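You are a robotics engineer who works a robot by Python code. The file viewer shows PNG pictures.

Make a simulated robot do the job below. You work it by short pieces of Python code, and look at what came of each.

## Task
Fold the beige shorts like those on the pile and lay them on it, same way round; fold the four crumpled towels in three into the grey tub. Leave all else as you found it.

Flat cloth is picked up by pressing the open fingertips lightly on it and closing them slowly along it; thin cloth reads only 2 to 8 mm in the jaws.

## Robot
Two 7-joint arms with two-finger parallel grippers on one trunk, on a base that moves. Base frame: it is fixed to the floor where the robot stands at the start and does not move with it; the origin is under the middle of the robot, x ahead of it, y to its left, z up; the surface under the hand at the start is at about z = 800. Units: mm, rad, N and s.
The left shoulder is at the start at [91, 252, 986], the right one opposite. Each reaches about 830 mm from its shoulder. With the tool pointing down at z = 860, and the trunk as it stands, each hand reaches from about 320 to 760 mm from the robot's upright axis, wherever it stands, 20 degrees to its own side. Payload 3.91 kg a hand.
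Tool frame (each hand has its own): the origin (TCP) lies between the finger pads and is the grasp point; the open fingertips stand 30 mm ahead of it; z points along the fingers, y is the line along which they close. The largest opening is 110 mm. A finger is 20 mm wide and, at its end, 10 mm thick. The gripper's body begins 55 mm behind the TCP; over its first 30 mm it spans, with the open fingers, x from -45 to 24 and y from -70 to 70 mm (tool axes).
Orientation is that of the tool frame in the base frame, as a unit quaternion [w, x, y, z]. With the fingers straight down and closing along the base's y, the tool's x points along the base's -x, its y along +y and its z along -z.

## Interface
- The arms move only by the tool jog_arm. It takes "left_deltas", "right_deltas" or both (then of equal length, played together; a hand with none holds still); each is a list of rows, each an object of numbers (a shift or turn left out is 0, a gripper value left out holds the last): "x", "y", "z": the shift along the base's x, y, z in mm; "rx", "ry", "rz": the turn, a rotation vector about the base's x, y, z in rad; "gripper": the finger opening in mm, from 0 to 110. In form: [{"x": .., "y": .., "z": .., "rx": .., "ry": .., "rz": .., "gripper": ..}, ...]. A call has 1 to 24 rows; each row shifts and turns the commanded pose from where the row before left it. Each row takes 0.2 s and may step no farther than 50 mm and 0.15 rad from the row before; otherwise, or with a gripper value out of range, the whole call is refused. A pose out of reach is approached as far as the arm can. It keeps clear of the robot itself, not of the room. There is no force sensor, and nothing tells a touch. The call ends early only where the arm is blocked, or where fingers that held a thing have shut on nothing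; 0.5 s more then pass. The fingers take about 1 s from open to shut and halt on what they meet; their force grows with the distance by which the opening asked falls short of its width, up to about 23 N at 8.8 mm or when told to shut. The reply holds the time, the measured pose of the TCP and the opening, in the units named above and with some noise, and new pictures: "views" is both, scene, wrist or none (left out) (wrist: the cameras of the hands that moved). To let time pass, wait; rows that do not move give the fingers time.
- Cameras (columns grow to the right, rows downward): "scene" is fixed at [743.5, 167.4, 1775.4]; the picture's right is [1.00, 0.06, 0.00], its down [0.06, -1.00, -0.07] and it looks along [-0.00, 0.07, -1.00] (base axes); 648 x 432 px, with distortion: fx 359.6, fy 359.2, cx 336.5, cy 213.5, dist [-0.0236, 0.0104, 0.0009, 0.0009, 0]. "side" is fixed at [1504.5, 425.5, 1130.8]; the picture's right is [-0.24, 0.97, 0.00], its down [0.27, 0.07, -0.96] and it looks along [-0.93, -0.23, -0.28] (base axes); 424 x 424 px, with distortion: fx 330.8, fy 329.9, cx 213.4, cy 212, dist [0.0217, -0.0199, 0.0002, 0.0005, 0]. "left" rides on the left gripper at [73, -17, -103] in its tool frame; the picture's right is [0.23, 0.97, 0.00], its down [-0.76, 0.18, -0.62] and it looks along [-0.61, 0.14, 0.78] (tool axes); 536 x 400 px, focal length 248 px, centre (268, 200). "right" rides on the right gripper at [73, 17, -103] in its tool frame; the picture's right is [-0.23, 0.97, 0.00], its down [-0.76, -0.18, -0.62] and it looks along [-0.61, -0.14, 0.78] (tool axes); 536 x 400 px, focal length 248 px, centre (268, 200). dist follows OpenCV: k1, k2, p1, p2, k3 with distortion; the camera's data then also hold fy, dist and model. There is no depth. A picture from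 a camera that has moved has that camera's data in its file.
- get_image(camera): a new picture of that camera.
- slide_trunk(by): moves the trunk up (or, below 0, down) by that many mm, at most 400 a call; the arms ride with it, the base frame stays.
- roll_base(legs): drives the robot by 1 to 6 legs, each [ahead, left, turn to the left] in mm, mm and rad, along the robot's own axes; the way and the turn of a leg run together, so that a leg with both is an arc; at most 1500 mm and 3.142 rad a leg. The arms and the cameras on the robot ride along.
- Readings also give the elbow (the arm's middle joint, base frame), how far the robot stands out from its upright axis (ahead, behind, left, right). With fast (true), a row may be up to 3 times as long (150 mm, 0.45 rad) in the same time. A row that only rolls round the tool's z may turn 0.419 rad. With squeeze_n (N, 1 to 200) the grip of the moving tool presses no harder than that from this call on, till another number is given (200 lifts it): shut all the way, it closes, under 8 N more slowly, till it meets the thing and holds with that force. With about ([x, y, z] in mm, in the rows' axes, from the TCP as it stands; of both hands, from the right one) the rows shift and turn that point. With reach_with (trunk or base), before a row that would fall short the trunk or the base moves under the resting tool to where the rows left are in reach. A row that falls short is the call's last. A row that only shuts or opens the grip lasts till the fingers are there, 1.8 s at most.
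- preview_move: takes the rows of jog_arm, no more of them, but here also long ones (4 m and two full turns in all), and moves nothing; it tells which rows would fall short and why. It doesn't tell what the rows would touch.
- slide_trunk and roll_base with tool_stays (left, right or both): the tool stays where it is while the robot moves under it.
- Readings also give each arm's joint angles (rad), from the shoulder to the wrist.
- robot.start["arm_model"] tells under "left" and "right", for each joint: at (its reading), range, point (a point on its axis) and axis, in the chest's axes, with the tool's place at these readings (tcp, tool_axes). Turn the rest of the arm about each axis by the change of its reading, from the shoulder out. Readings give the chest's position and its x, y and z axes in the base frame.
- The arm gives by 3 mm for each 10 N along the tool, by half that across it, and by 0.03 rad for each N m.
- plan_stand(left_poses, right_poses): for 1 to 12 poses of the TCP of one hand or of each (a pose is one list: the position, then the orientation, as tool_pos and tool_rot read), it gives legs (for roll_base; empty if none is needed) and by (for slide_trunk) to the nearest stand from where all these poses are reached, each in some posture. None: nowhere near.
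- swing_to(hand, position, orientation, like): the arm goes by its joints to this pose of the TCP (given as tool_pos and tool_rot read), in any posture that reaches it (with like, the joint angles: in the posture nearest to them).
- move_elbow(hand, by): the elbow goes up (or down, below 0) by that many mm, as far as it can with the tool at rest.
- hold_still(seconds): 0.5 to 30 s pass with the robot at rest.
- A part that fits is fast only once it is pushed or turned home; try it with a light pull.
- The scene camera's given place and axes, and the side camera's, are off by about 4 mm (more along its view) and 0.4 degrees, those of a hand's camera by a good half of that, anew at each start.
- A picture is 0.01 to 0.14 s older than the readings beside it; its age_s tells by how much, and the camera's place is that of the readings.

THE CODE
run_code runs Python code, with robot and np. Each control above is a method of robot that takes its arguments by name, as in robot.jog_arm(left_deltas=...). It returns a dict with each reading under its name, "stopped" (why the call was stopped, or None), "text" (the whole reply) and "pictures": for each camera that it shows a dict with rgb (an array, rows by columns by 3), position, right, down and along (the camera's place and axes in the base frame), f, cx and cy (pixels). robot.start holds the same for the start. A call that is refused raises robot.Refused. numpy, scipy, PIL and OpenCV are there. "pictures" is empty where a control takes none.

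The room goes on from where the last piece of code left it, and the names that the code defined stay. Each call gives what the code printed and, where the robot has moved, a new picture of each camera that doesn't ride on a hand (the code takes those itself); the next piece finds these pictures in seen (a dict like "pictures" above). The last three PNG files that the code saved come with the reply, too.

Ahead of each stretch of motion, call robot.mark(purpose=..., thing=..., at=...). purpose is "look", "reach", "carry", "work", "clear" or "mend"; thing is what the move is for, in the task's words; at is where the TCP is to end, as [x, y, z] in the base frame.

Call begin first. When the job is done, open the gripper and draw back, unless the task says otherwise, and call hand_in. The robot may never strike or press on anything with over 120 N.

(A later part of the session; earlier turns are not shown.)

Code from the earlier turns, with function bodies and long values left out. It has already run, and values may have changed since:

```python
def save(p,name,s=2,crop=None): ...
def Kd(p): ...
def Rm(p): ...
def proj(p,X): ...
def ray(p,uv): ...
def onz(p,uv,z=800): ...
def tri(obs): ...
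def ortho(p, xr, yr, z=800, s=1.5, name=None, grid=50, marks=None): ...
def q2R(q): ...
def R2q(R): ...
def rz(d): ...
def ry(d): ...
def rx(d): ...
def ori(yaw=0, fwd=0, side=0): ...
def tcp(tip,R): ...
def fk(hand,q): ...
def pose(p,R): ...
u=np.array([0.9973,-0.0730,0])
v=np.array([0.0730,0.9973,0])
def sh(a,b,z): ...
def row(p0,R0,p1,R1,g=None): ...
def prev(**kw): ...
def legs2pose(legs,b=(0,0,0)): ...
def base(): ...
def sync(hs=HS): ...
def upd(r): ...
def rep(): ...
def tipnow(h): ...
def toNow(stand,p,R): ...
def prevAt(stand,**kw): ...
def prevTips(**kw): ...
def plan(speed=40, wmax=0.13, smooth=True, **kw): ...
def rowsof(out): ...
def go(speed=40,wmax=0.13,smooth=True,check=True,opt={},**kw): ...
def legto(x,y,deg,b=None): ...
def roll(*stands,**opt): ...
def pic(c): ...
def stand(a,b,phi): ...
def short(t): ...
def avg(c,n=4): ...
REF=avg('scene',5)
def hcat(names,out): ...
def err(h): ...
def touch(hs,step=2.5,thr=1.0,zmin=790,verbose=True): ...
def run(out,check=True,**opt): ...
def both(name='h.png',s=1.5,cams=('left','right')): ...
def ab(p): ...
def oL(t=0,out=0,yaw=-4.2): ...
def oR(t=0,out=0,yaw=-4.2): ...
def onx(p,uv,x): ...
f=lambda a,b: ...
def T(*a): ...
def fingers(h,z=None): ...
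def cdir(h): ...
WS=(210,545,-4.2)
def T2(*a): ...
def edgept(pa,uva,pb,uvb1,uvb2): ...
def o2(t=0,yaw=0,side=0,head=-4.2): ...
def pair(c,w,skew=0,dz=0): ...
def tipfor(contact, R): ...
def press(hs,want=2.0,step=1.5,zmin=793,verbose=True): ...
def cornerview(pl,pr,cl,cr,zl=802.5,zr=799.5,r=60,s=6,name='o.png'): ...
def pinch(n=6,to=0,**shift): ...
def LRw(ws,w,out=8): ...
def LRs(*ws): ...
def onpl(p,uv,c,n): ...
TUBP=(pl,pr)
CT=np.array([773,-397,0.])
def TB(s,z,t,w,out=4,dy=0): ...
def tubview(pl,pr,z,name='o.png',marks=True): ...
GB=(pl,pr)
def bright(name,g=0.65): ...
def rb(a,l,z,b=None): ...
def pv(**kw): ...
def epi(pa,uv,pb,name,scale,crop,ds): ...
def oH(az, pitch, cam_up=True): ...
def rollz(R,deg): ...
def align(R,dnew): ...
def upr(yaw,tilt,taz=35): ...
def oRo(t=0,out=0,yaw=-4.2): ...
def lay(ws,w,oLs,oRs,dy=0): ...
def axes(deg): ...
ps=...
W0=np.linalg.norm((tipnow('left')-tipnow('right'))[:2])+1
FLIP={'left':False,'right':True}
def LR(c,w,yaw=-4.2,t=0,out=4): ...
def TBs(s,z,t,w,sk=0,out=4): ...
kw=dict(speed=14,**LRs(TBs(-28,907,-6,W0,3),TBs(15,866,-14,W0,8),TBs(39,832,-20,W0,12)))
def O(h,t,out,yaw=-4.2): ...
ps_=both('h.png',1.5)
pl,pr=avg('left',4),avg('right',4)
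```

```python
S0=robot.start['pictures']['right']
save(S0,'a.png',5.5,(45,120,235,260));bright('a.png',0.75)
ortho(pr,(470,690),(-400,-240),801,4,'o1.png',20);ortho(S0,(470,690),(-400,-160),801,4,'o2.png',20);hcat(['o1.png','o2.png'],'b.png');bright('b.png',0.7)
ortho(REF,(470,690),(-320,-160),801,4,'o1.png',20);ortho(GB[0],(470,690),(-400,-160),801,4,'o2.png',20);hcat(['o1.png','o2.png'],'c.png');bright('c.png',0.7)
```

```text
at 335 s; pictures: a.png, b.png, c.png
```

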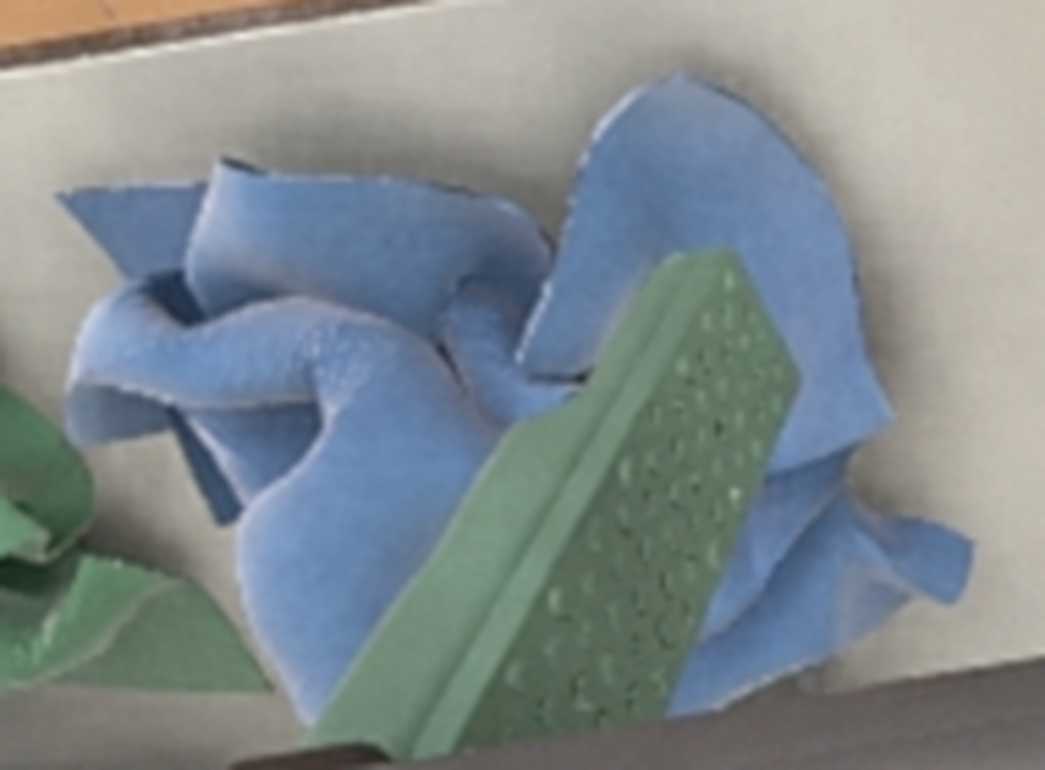

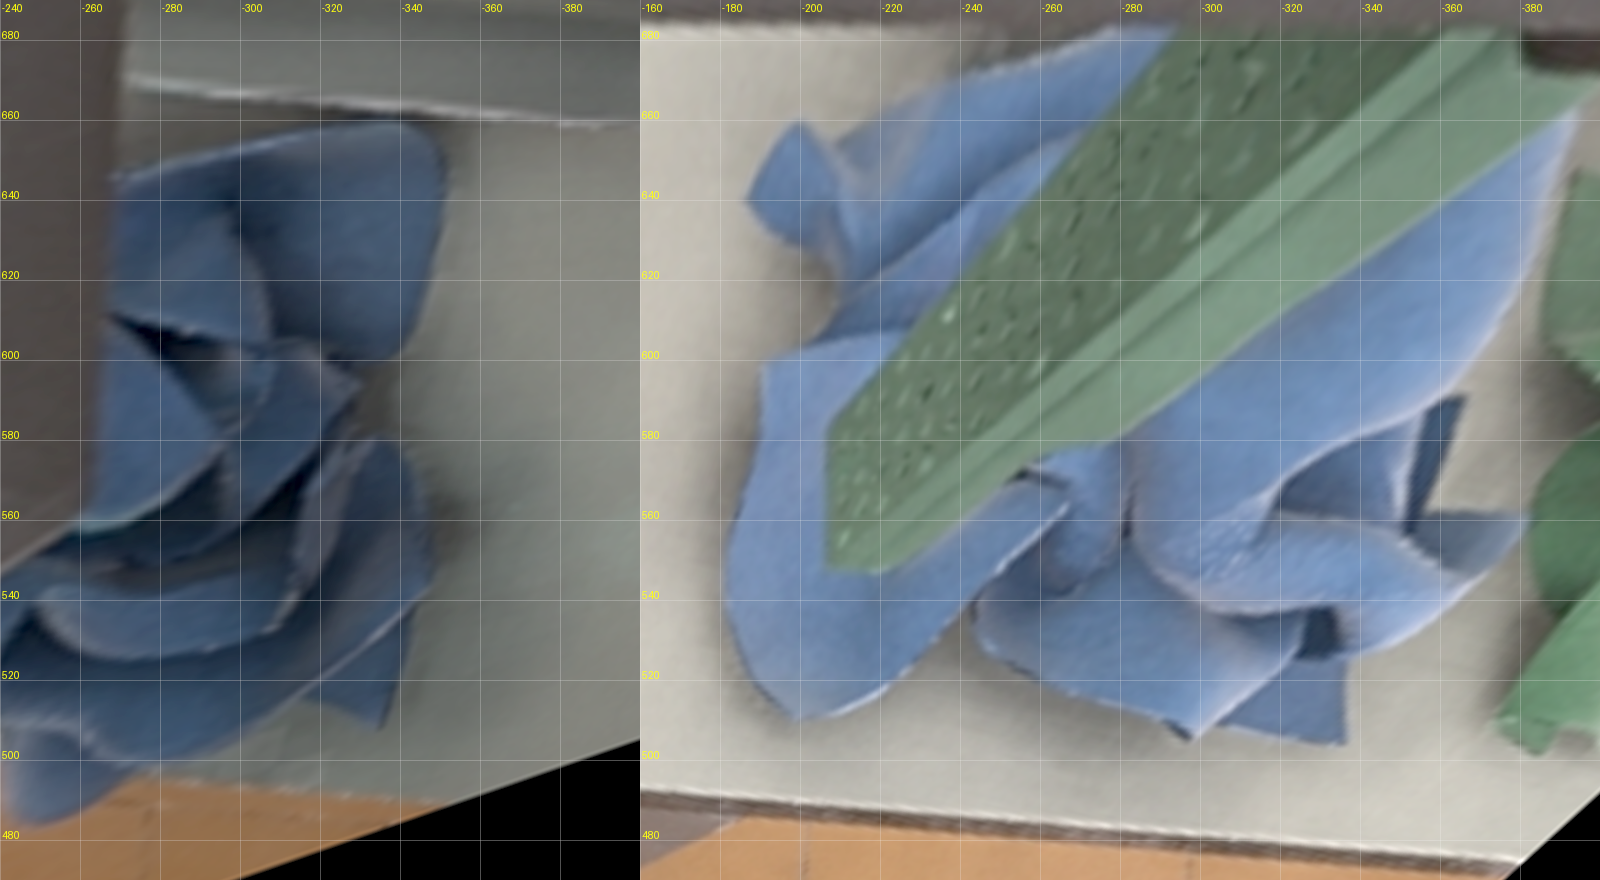

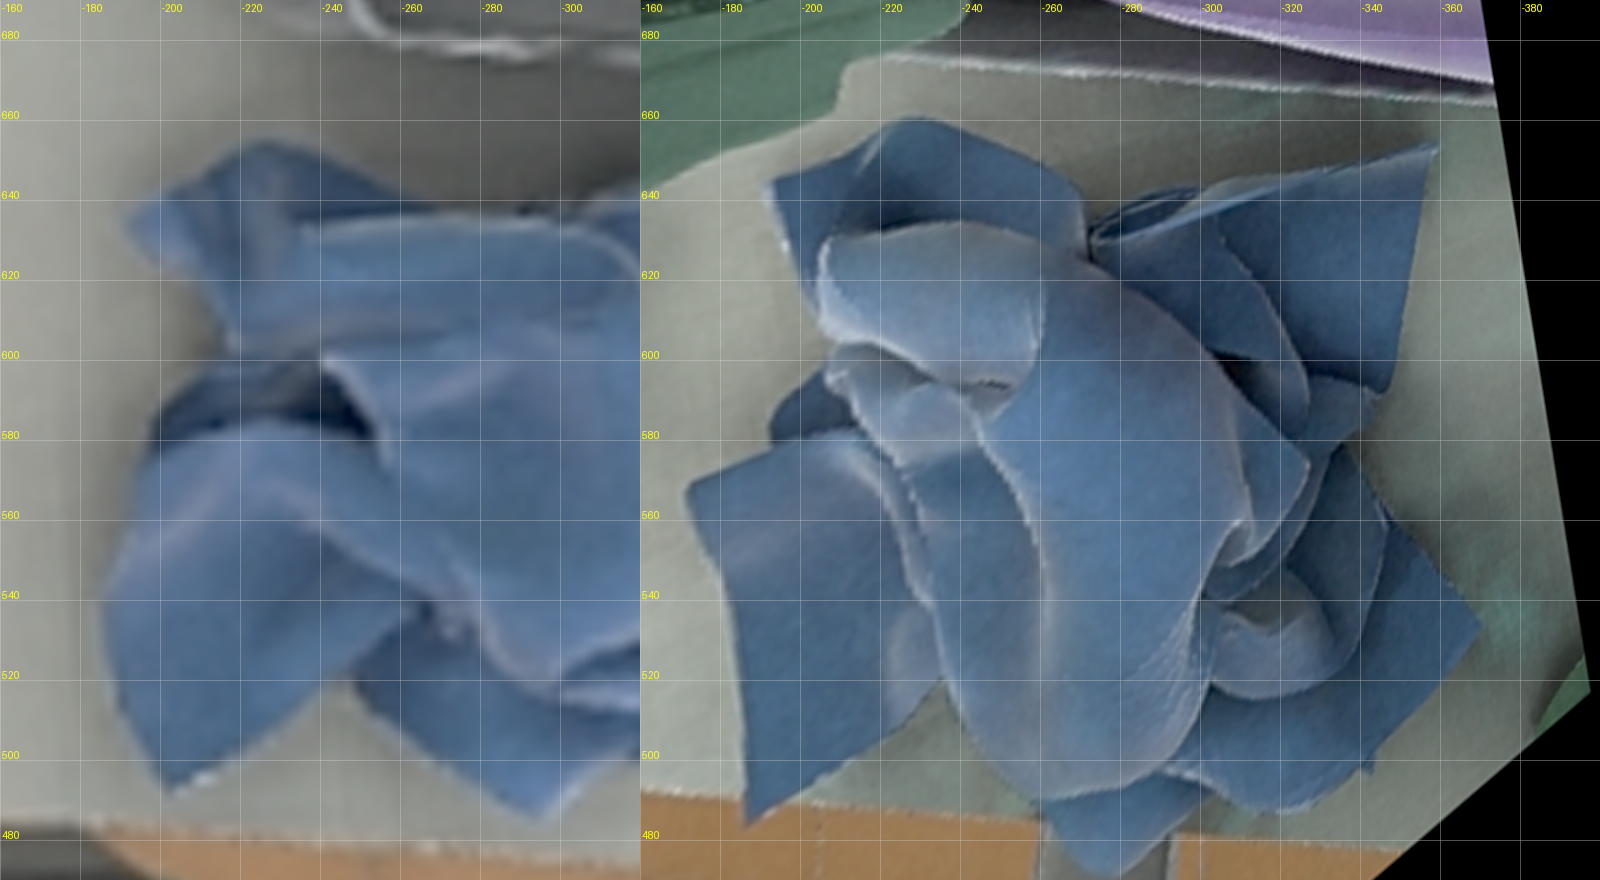

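```python
def uvof(p,xy,z): return proj(p,np.array([[xy[0],xy[1],z]],float))[0]
print('A',T((S0,uvof(S0,(510,-199),801),1),(GB[0],uvof(GB[0],(483.5,-186.5),801),1),(TUBP[0],uvof(TUBP[0],(498,-199),815),1)))
print('C',T((S0,uvof(S0,(504,-336),801),1),(pr,uvof(pr,(507.5,-335),801),1)))
tA=np.array([520,-207,802.])
print('left here',prevAt(tuple(base()[:2])+(np.degrees(base()[2]),),left=[(tA+[20,0,110],oL(0,0,-15)),(tA,oL(0,0,-15))]))
for st in [(150,-90,-4.2),(130,-110,-4.2)]:
    print(st,prevAt(st,right=[(tA+[100,-20,130],oR(0,0,-100)),(tA+[20,0,110],oR(0,0,-15)),(tA,oR(0,0,-15))]))
```

```text
A (array([ 501.7, -196. ,  817.3]), [(-6.5, -1.6), (-2.1, 0.2), (-2.8, 1.6)])
C (array([ 505.3, -335. ,  800.6]), [(1.8, 0.7), (1.8, -0.6)])
left here left hand would fall short: row 2 (row 2: joint 4 at its end (1 is at the shoulder); short by 75.0 mm and 0.0 rad; the last pose is in reach with the trunk moved by 150.0 mm; with reach_with the robot looks for a place from which the rows are in reach)
(150, -90, -4.2) every row is in reach
(130, -110, -4.2) every row is in reach
at 335 s; pictures: scene, side
```

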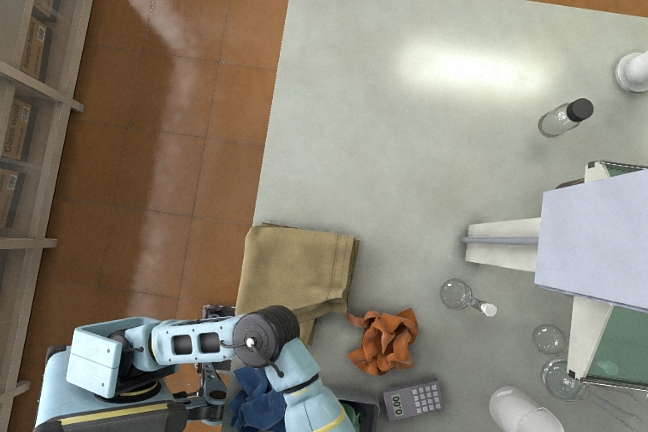

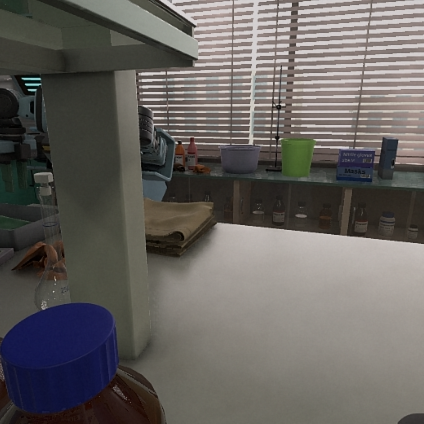

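```python
robot.mark(purpose='reach',thing='blue towel',at=[515,-203,835])
r=roll((115,-90,-4.2))
FLIP['right']=False
KA=np.array([501.7,-197,0]);az=-15;dg,nn=axes(az)
R0=tipnow('right');tA=KA+dg*14
kw=dict(wmax=0.145,right=[(R0*0.6+(tA+[0,0,935])*0.4,oR(0,0,-120)),(tA+[18,-6,915],oR(0,0,-60),40),(tA+[0,0,862],oR(0,0,az),42)],
        left=[(tipnow('left')+[10,30,30],oL(0,14),34),(tipnow('left')+[15,70,70],oL(0,30),38),(tipnow('left')+[15,100,110],oH(-80,42),40)])
n_,t_=pv(**kw);print(n_,t_)
if 'every row' in t_:
    go(**kw);rep();pr=avg('right',3);save(pr,'a.png',2);bright('a.png',0.75)
    ortho(pr,(460,590),(-270,-140),803,6,'o.png',10,marks=fingers('right'));bright('o.png',0.7)
```

```text
21 every row is in reach
left tip [ 711.5   67.7 1048.8] err [-0.4  0.6  0.1] [ 0.001  0.005 -0.004] gap 40.4 q [ 2.48  0.92 -1.32  1.54 -0.92  1.35 -0.59] elb [463.9, 392.1, 1054.0]
right tip [ 514.3 -200.   861.7] err [-1.   0.5 -0.3] [ 0.002 -0.003 -0.002] gap 41.6 q [ 2.31  0.52 -1.37  2.15 -1.35  1.73  0.28] elb [490.0, -502.9, 1025.0]
base [126.2, -82.3, -0.067] chest [199.7, -90.1, 999.1] t 343.1 stopped None
at 343 s; pictures: scene, side, a.png, o.png
```

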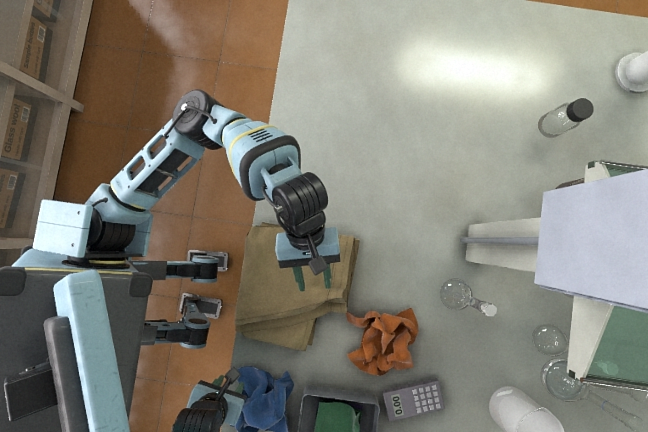

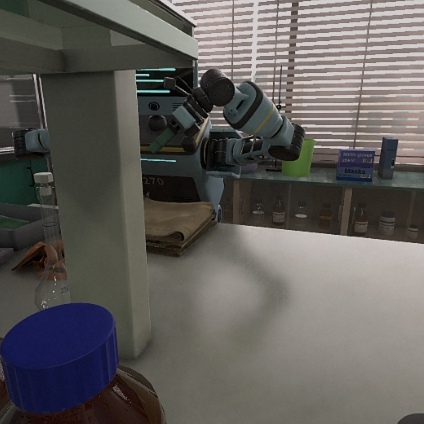

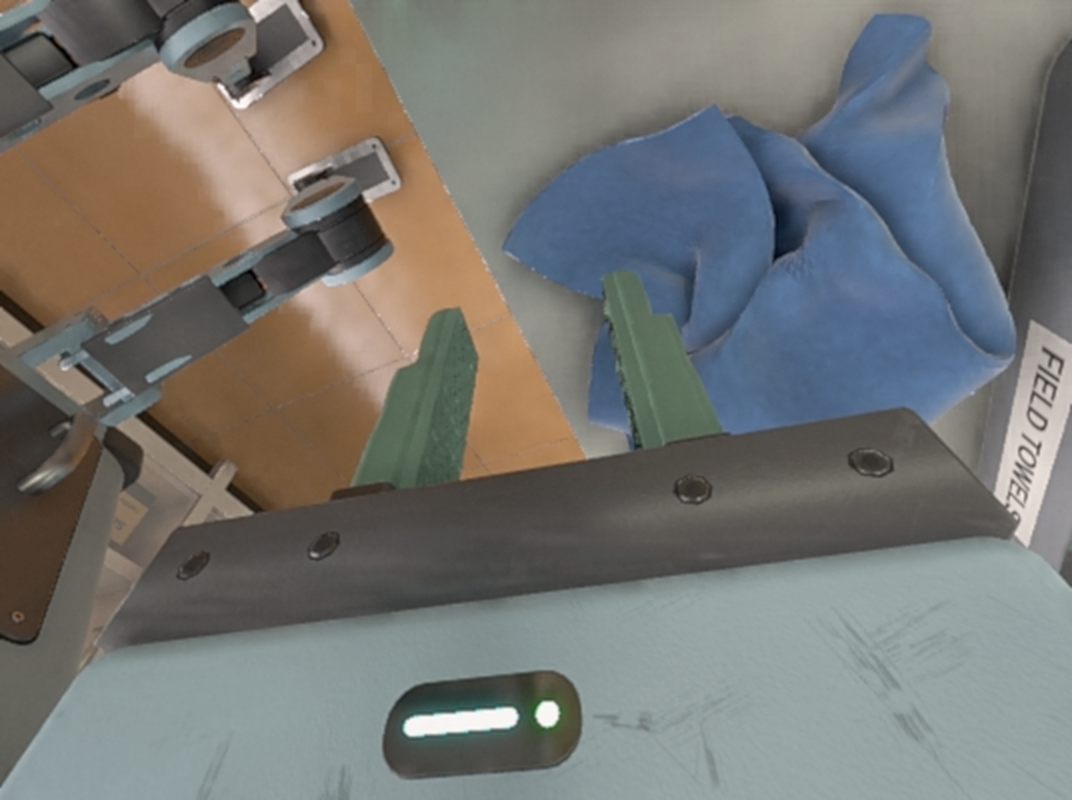

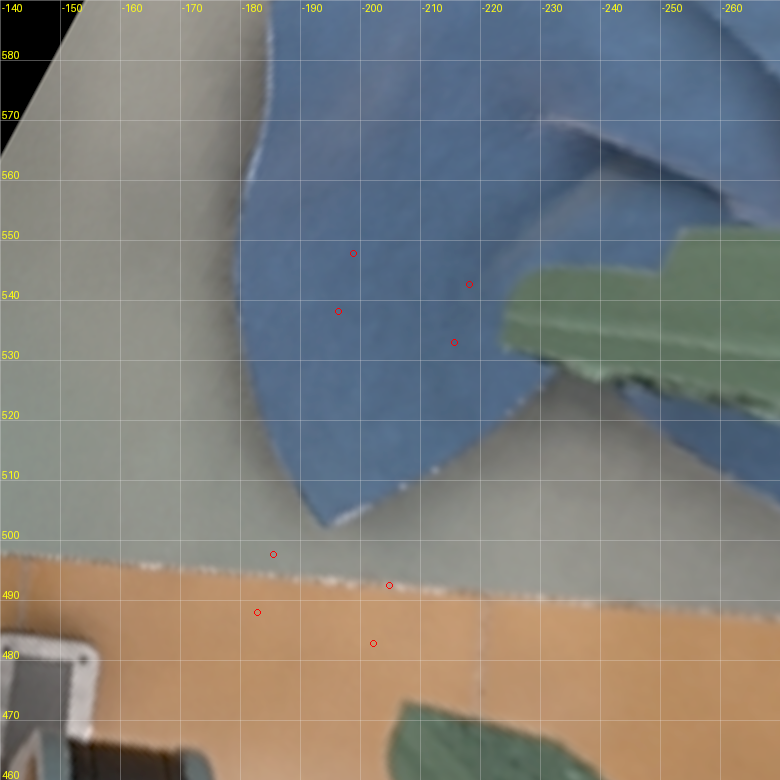

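```python
tA2=np.array([517.5,-194,0])
go(speed=[18,8],right=[(tA2+[0,0,820],None,40),(tA2+[0,0,799.5],)])
press(['right'],want=1.6)
pa=pic('right')
pinch(n=4,to=16,right=dg*12)
pb=pic('right');rep()
save(np.concatenate([pa['rgb'][60:260,150:400],pb['rgb'][60:260,150:400]],1),'a.png',3);bright('a.png',0.7)
```

```text
{'right': (797.9, 2.0)}
left tip [ 711.1   67.9 1048.9] err [-0.8  0.7  0.2] [ 0.003  0.003 -0.005] gap 40.4 q [ 2.47  0.92 -1.32  1.54 -0.92  1.34 -0.59] elb [464.1, 391.8, 1054.8]
right tip [ 528.  -195.9  800. ] err [-1.1  1.2  2.1] [0.    0.    0.001] gap 14.8 q [ 2.21  0.52 -1.47  2.13 -1.51  1.66  0.24] elb [493.0, -500.9, 991.8]
base [126.2, -82.4, -0.067] chest [199.2, -90.1, 1000.1] t 346.1 stopped None
at 346 s; pictures: scene, side, a.png
```

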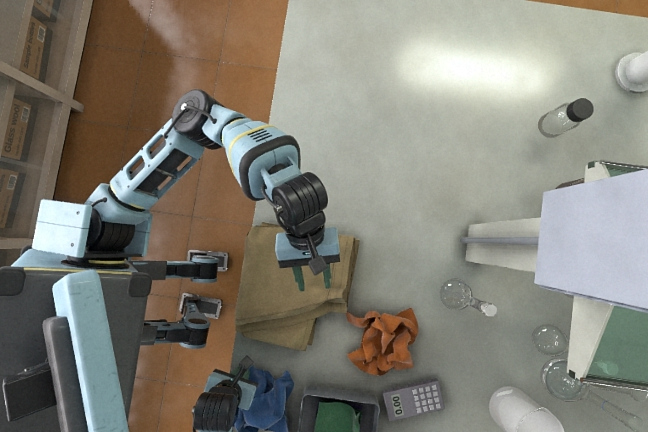

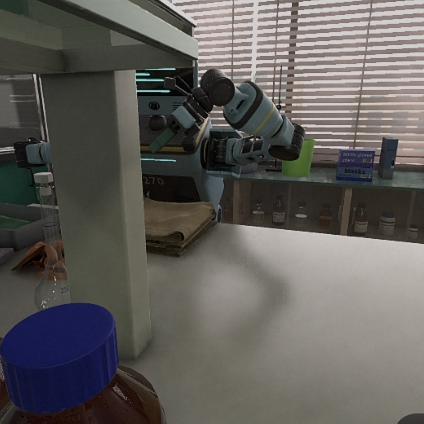

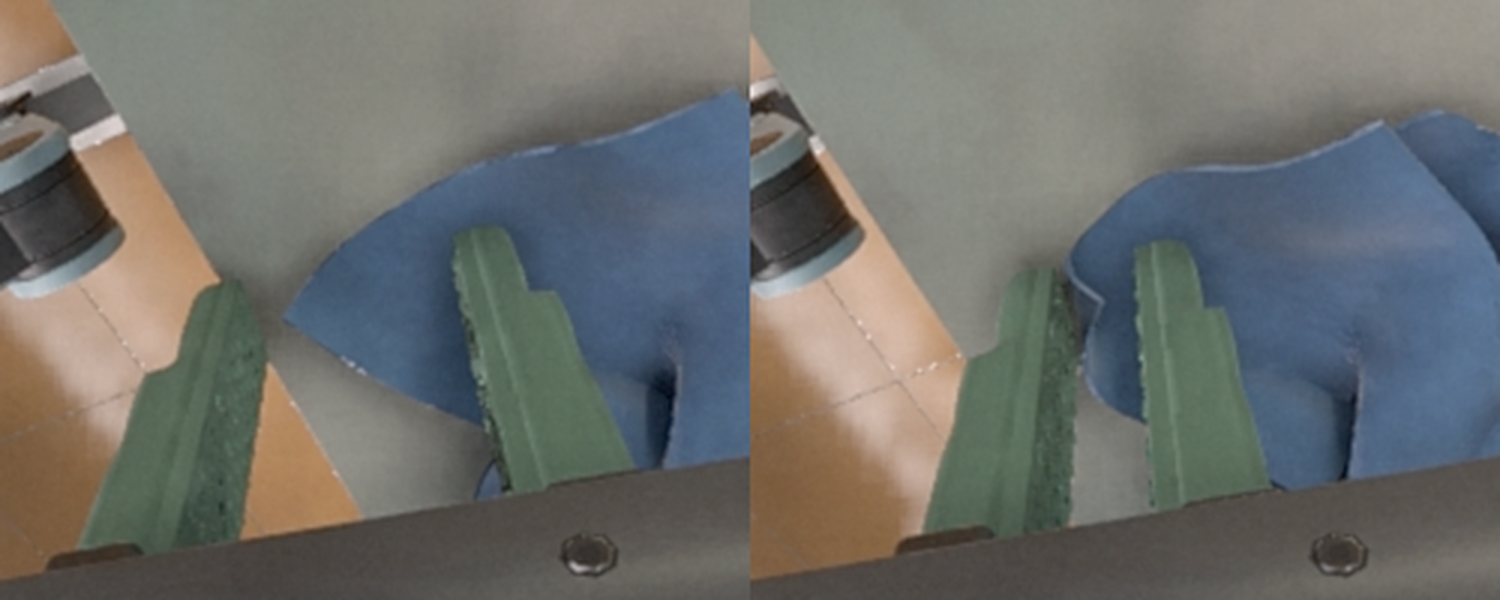

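```python
pinch(n=3,to=0,right=dg*6)
robot.mark(purpose='carry',thing='blue towel',at=list(rb(600,-60,1330)))
go(speed=14,right=[(tipnow('right')+[8,-8,42],)])
rep();pr=pic('right');save(pr,'a.png',2);bright('a.png',0.75)
path=[([565,-245,980],oR(0,8,-10)),([585,-260,1140],oR(12,26,-6)),([625,-250,1290],oR(34,34,-4)),(rb(600,-60,1320),oR(55,22,-4))]
print(pv(right=path))
```

```text
left tip [ 711.4   67.8 1048.9] err [-0.5  0.6  0.2] [ 0.003  0.003 -0.005] gap 40.4 q [ 2.47  0.92 -1.32  1.54 -0.92  1.34 -0.59] elb [464.1, 391.8, 1054.8]
right tip [ 541.9 -206.1  839.9] err [-1.   0.6  0. ] [ 0.001 -0.002  0.001] gap 2.0 q [ 2.26  0.53 -1.4   2.08 -1.43  1.71  0.18] elb [489.1, -507.0, 1010.9]
base [126.2, -82.4, -0.067] chest [199.5, -90.2, 1000.1] t 348.3 stopped None
(15, 'every row is in reach')
at 348 s; pictures: scene, side, a.png
```

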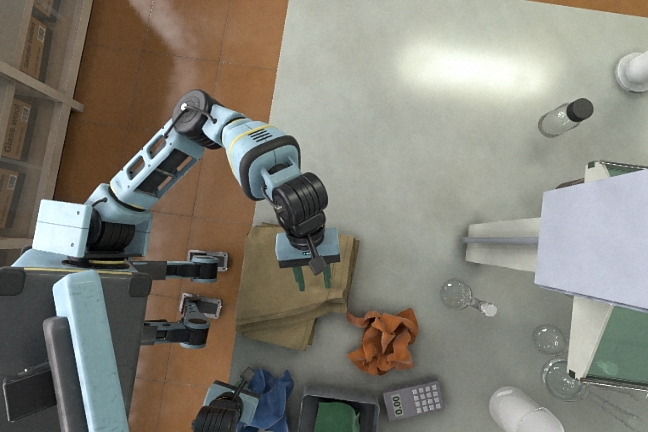

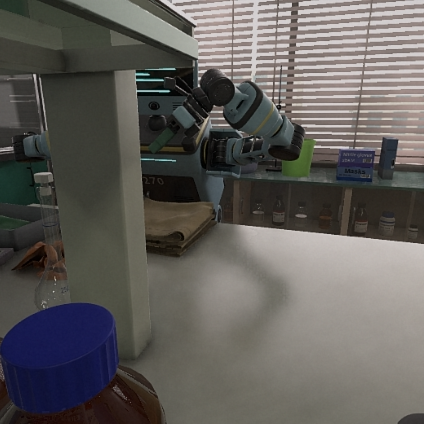

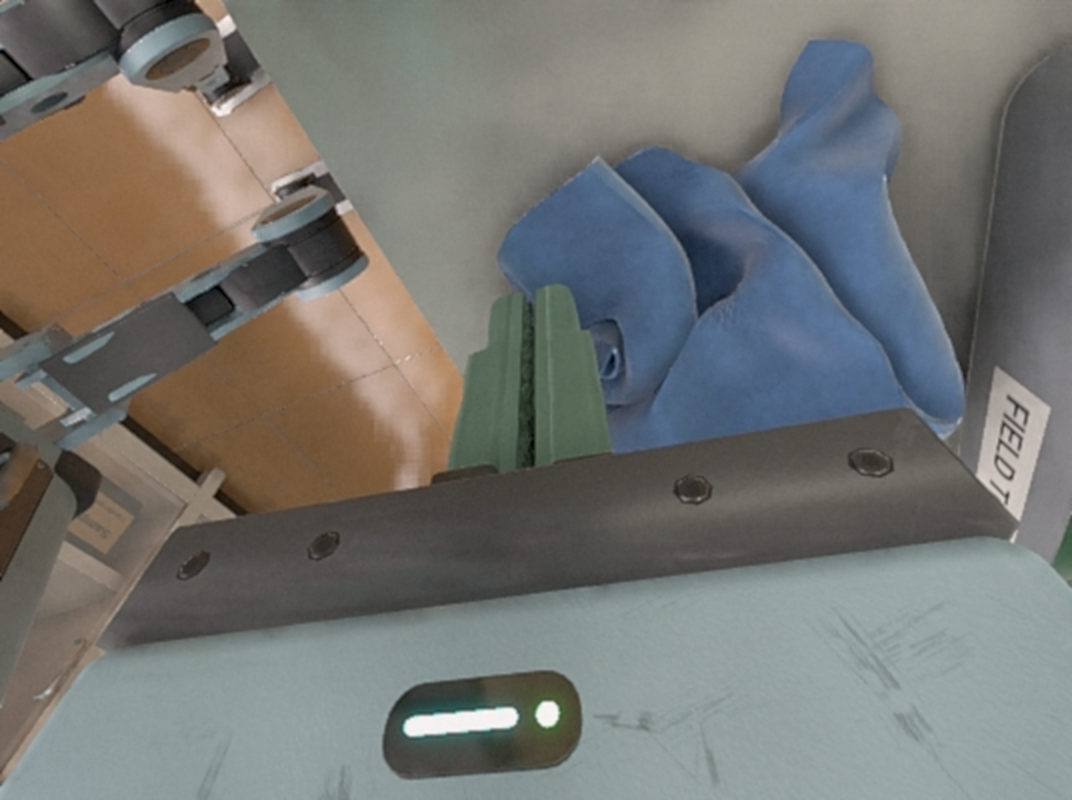

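```python
go(speed=[30,38,38,32],right=path)
rep();pd=pic('side');save(pd,'side.png',4,(0,0,220,290));ps_=both('h.png',1.5)
```

```text
left tip [ 711.5   67.8 1048.6] err [-0.4  0.6 -0.1] [ 0.003  0.003 -0.005] gap 40.4 q [ 2.48  0.92 -1.32  1.54 -0.92  1.35 -0.59] elb [464.0, 391.7, 1053.9]
right tip [ 720.9 -181.  1320.4] err [0.1 1.5 0.4] [-0.002  0.002  0.   ] gap 2.0 q [ 2.84  0.24 -1.    1.1  -1.8   1.59 -0.84] elb [449.0, -416.0, 1196.0]
base [126.2, -82.3, -0.067] chest [199.6, -90.0, 999.0] t 352.2 stopped None
at 353 s; pictures: scene, side, side.png, h.png
```

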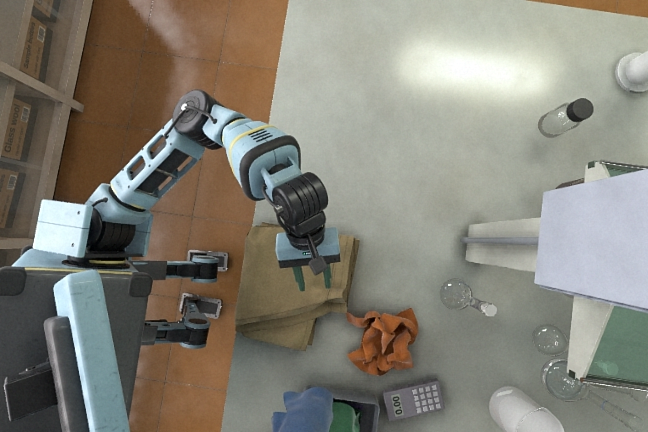

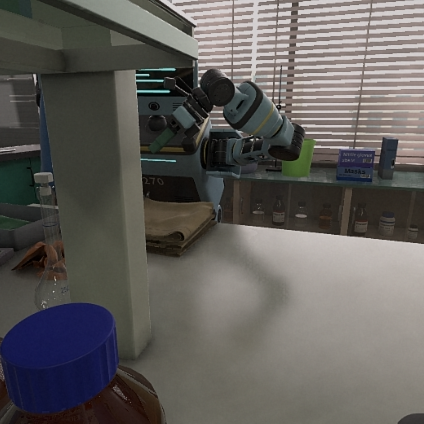

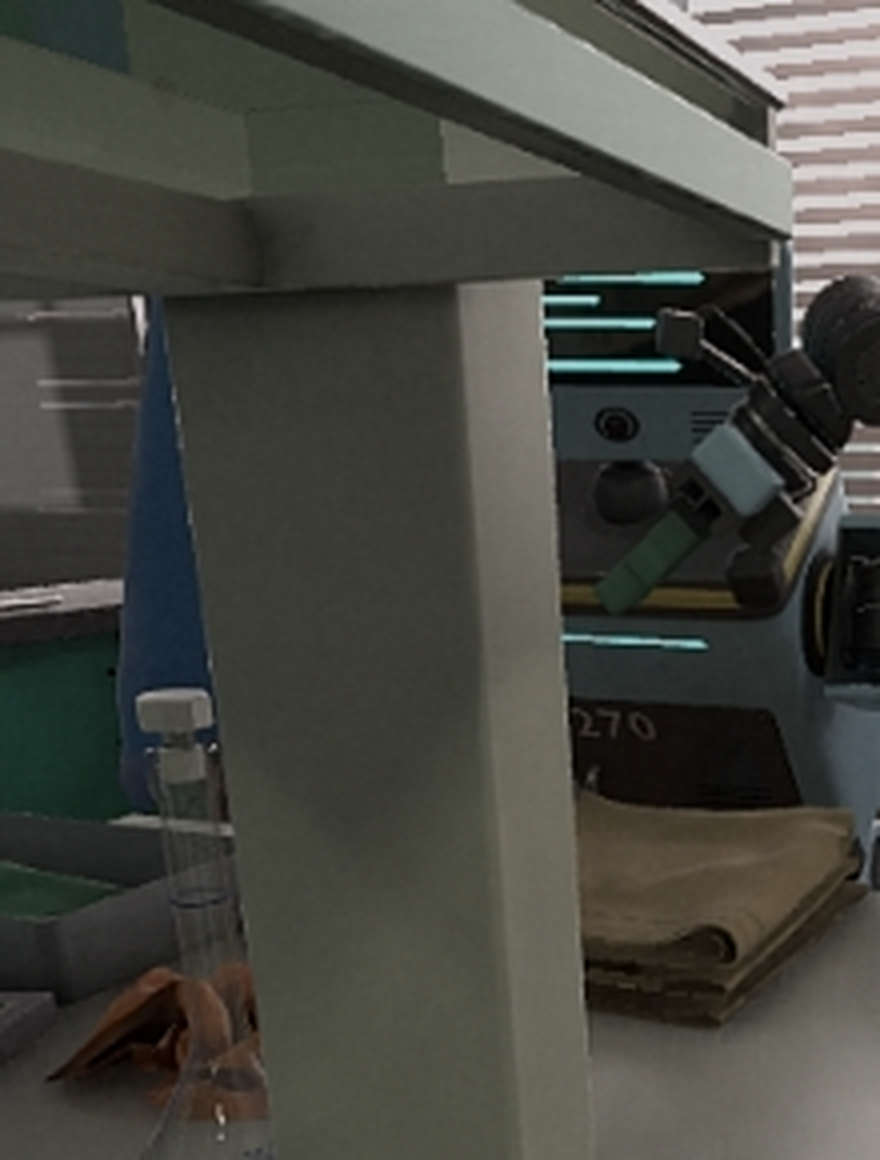

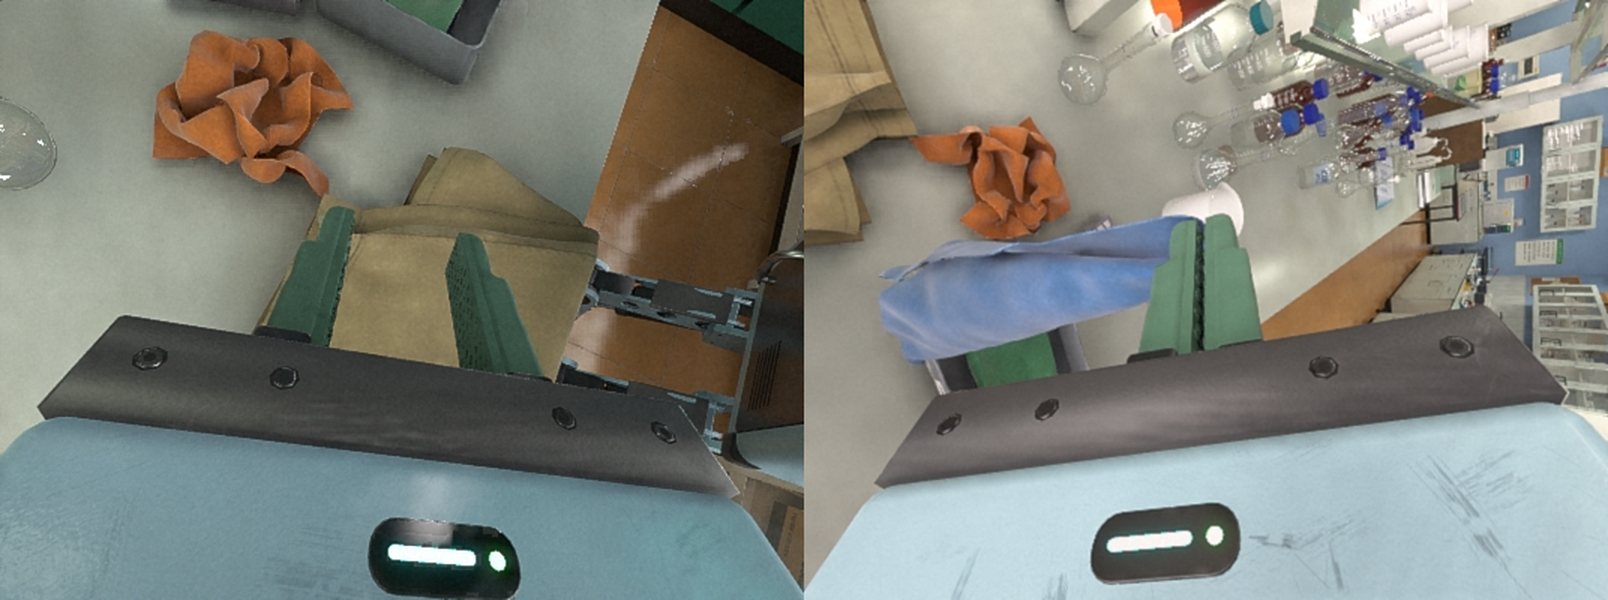

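```python
zb=onpl(pd,np.array([140,812])/4,[690,0,0],np.array([1,0,0]));print(zb)
assert zb[2]>890
robot.mark(purpose='carry',thing='blue towel',at=[800,440,1335])
r=roll(WS)
rep()
pd=avg('side',3);save(pd,'side.png',6,(240,0,380,240));bright('side.png',0.7)
ps=avg('scene',3);save(ps,'a.png',7,(300,0,430,170));bright('a.png',0.8)
ps_=both('h.png',1.5)
```

```text
[ 690.         -332.06055202  878.78960462]
Traceback (most recent call last):
  File "code141", line 2, in <module>
    assert zb[2]>890
           ^^^^^^^^^
AssertionError
at 353 s; pictures: none, as the robot has not moved
```

```python
pd=avg('side',2);ps=avg('scene',2);pr=avg('right',2)
print(proj(pd,np.array([[721,-181,1320],[721,-181,1100],[721,-181,910.]])))
print(proj(ps,np.array([[721,-181,1100],[721,-181,910.]])),proj(pr,np.array([[721,-181,1100],[721,-181,910.]])))
save(pd,'side.png',6,(0,60,100,260));bright('side.png',0.6);save(ps,'a.png',7,(250,360,380,432));save(pr,'b.png',4,(20,120,300,270))
```

```text
[[ 50.78093225  36.62439102]
 [ 62.21854083 128.59630411]
 [ 70.88090661 198.18806422]]
[[312.01776439 428.17919456]
 [317.48520123 385.52956455]] [[131.13817169 174.31059933]
 [ 88.66976324 179.45388833]]
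at 356 s; pictures: side.png, a.png, b.png
```

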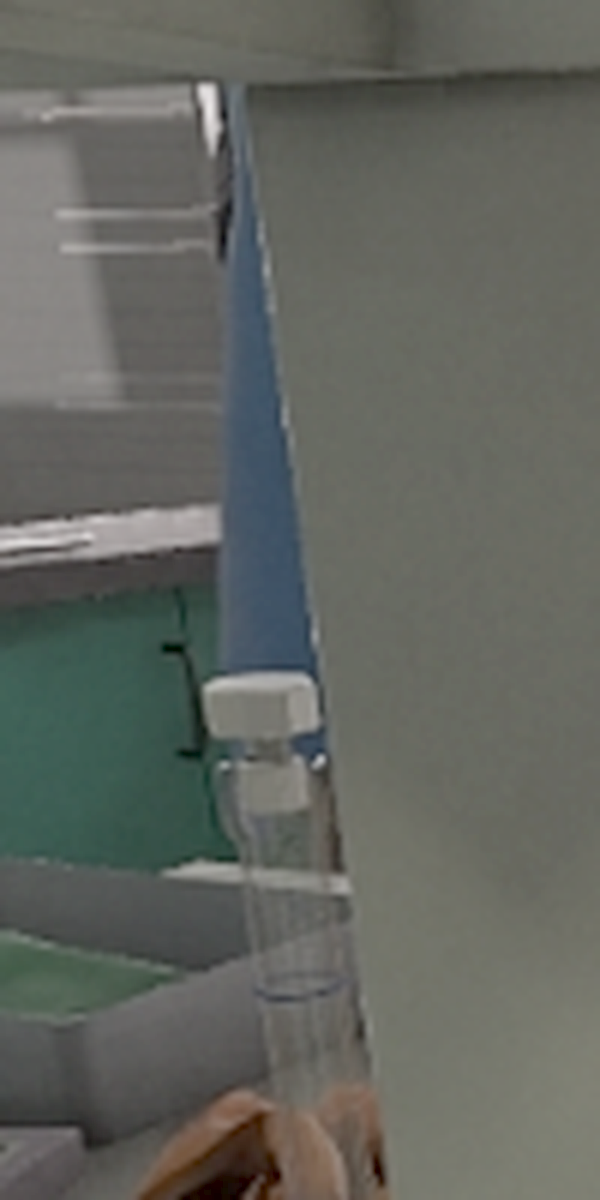

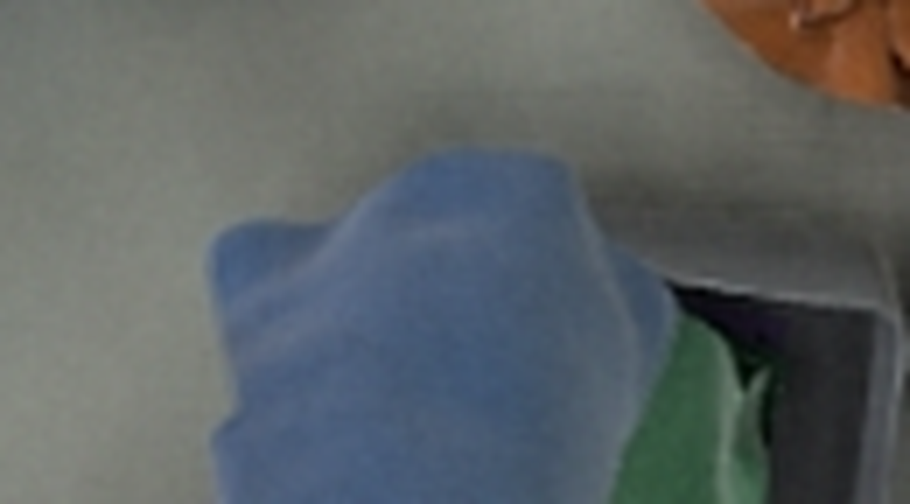

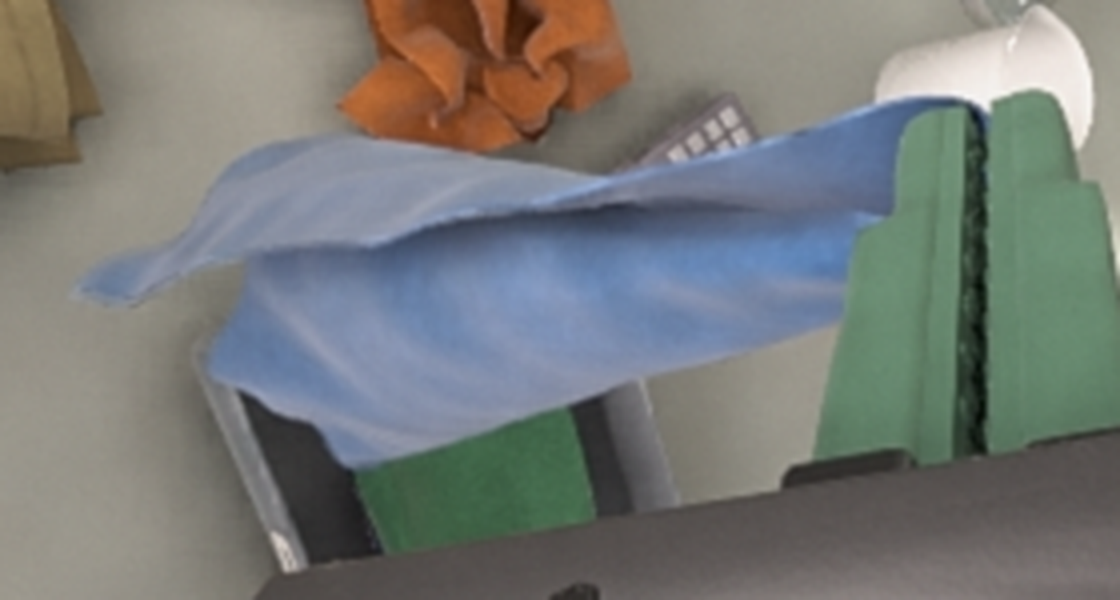

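```python
robot.mark(purpose='carry',thing='blue towel',at=[800,440,1335])
r=roll(WS)
rep()
pd=avg('side',1);save(pd,'side.png',6,(240,0,380,240));bright('side.png',0.7)
ps=avg('scene',1);save(ps,'a.png',7,(300,0,430,170));bright('a.png',0.8)
ps_=both('h.png',1.5)
```

```text
left tip [ 795.3  684.8 1048.2] err [0. 0. 0.] [0. 0. 0.] gap 40.4 q [ 2.48  0.92 -1.32  1.54 -0.92  1.35 -0.59] elb [549.9, 1010.1, 1053.8]
right tip [ 802.3  435.3 1320. ] err [0. 0. 0.] [0. 0. 0.] gap 2.0 q [ 2.84  0.25 -0.99  1.1  -1.8   1.59 -0.84] elb [530.2, 201.1, 1196.0]
base [206.5, 535.4, -0.07] chest [282.3, 530.0, 999.1] t 362.3 stopped None
at 364 s; pictures: scene, side, side.png, a.png, h.png
```

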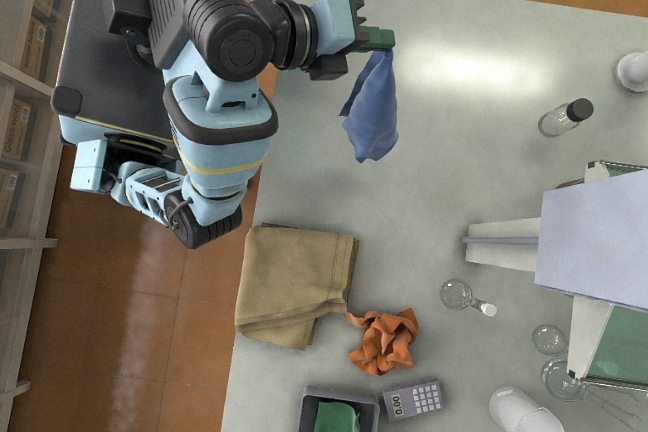

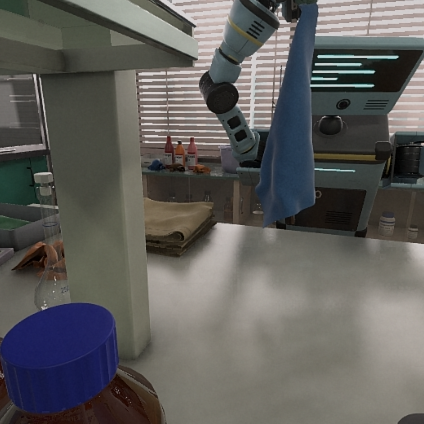

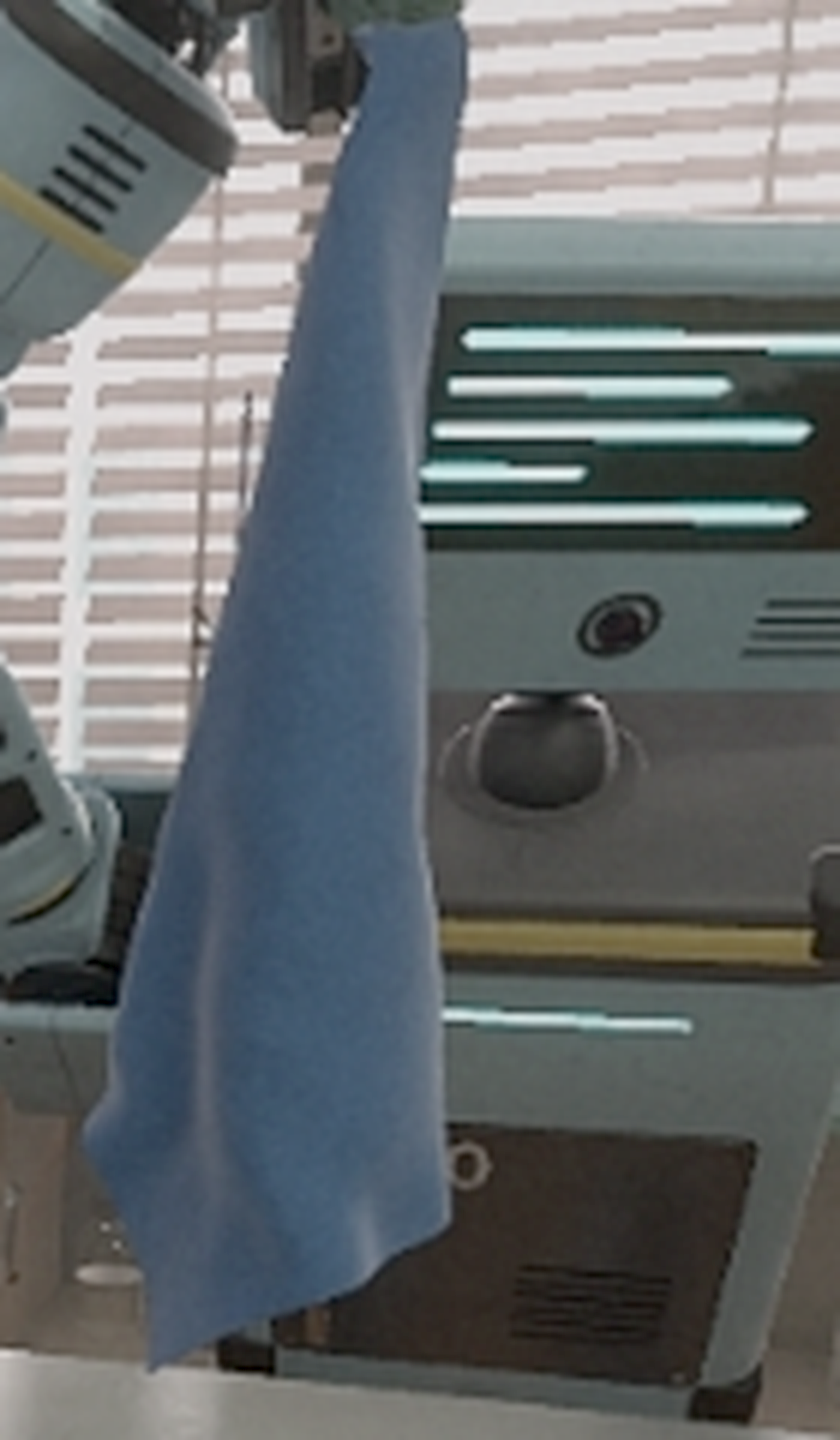

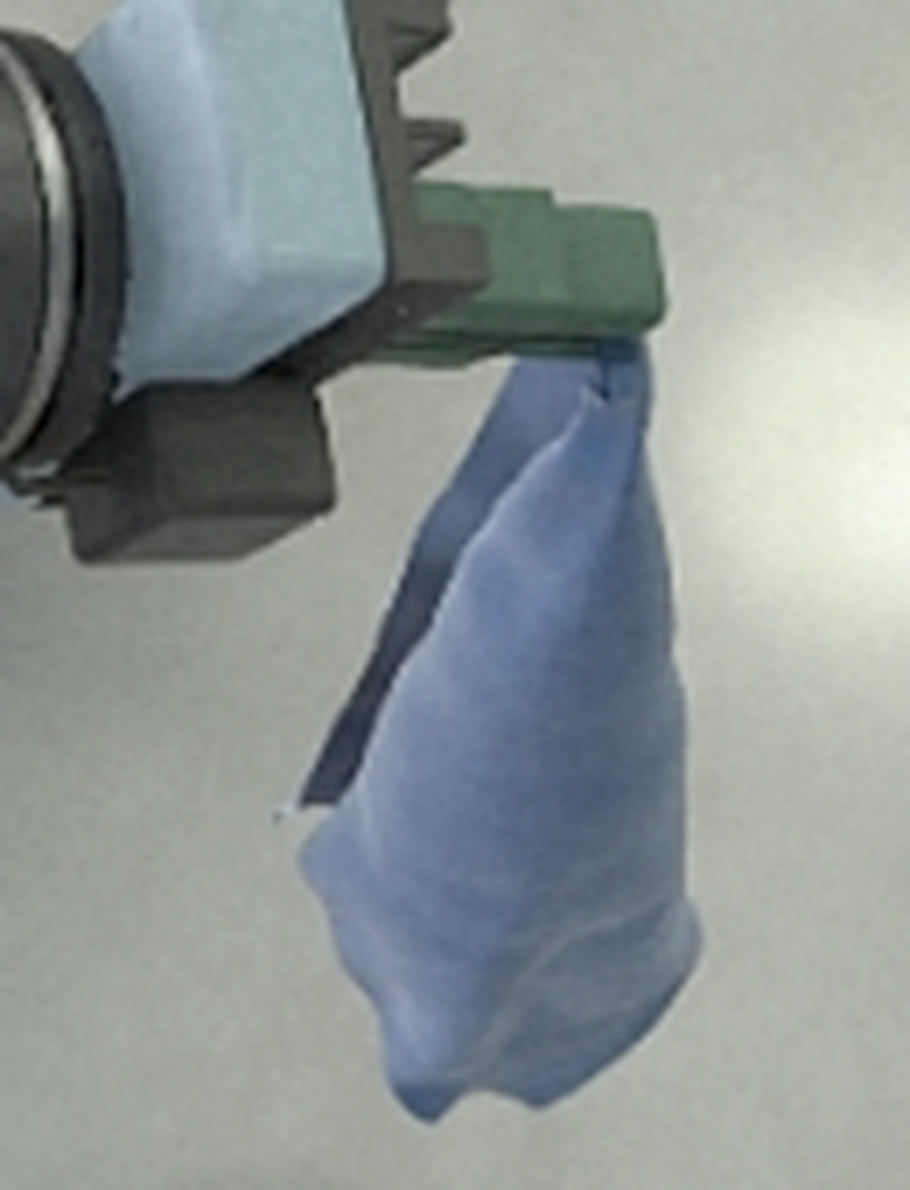

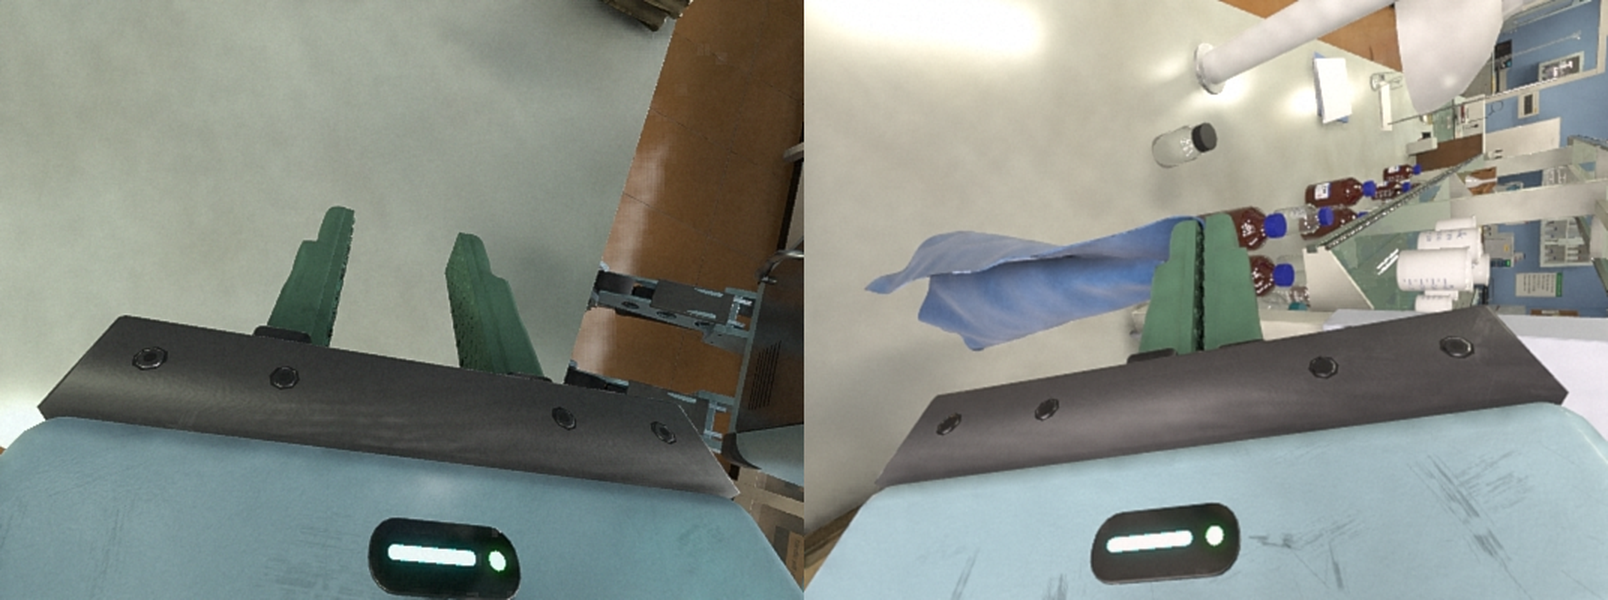

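```python
pr=pic('right');ps=pic('scene');pd=pic('side')
save(pr,'b.png',6,(20,130,200,250));bright('b.png',0.9)
save(ps,'a.png',10,(325,70,410,170));bright('a.png',0.8)
print('left flap',T2((ps,(277,818),7,(300,0)),(pr,(865-804,292),1.5,(0,0))))
print('right flap',T2((ps,(300,858),7,(300,0)),(pr,(918-804,318),1.5,(0,0))))
print('bottom',T2((ps,(430,1122),7,(300,0)),(pd,(152,1370),6,(240,0))))
print('lobeL',T2((ps,(703,940),7,(300,0)),(pd,(452,1220),6,(240,0))))
```

```text
left flap (array([731.6, 439.7, 981.4]), [(-0.6, 0.1), (1.1, -0.6)])
right flap (array([ 743.6,  409.1, 1039.7]), [(1.1, -0.3), (-1.8, 1.4)])
bottom (array([792.9, 367. , 888.8]), [(-0.1, -1.0), (-1.1, 0.2)])
lobeL (array([875.5, 441. , 966.8]), [(1.0, -11.7), (-14.3, 3.1)])
at 365 s; pictures: b.png, a.png
```

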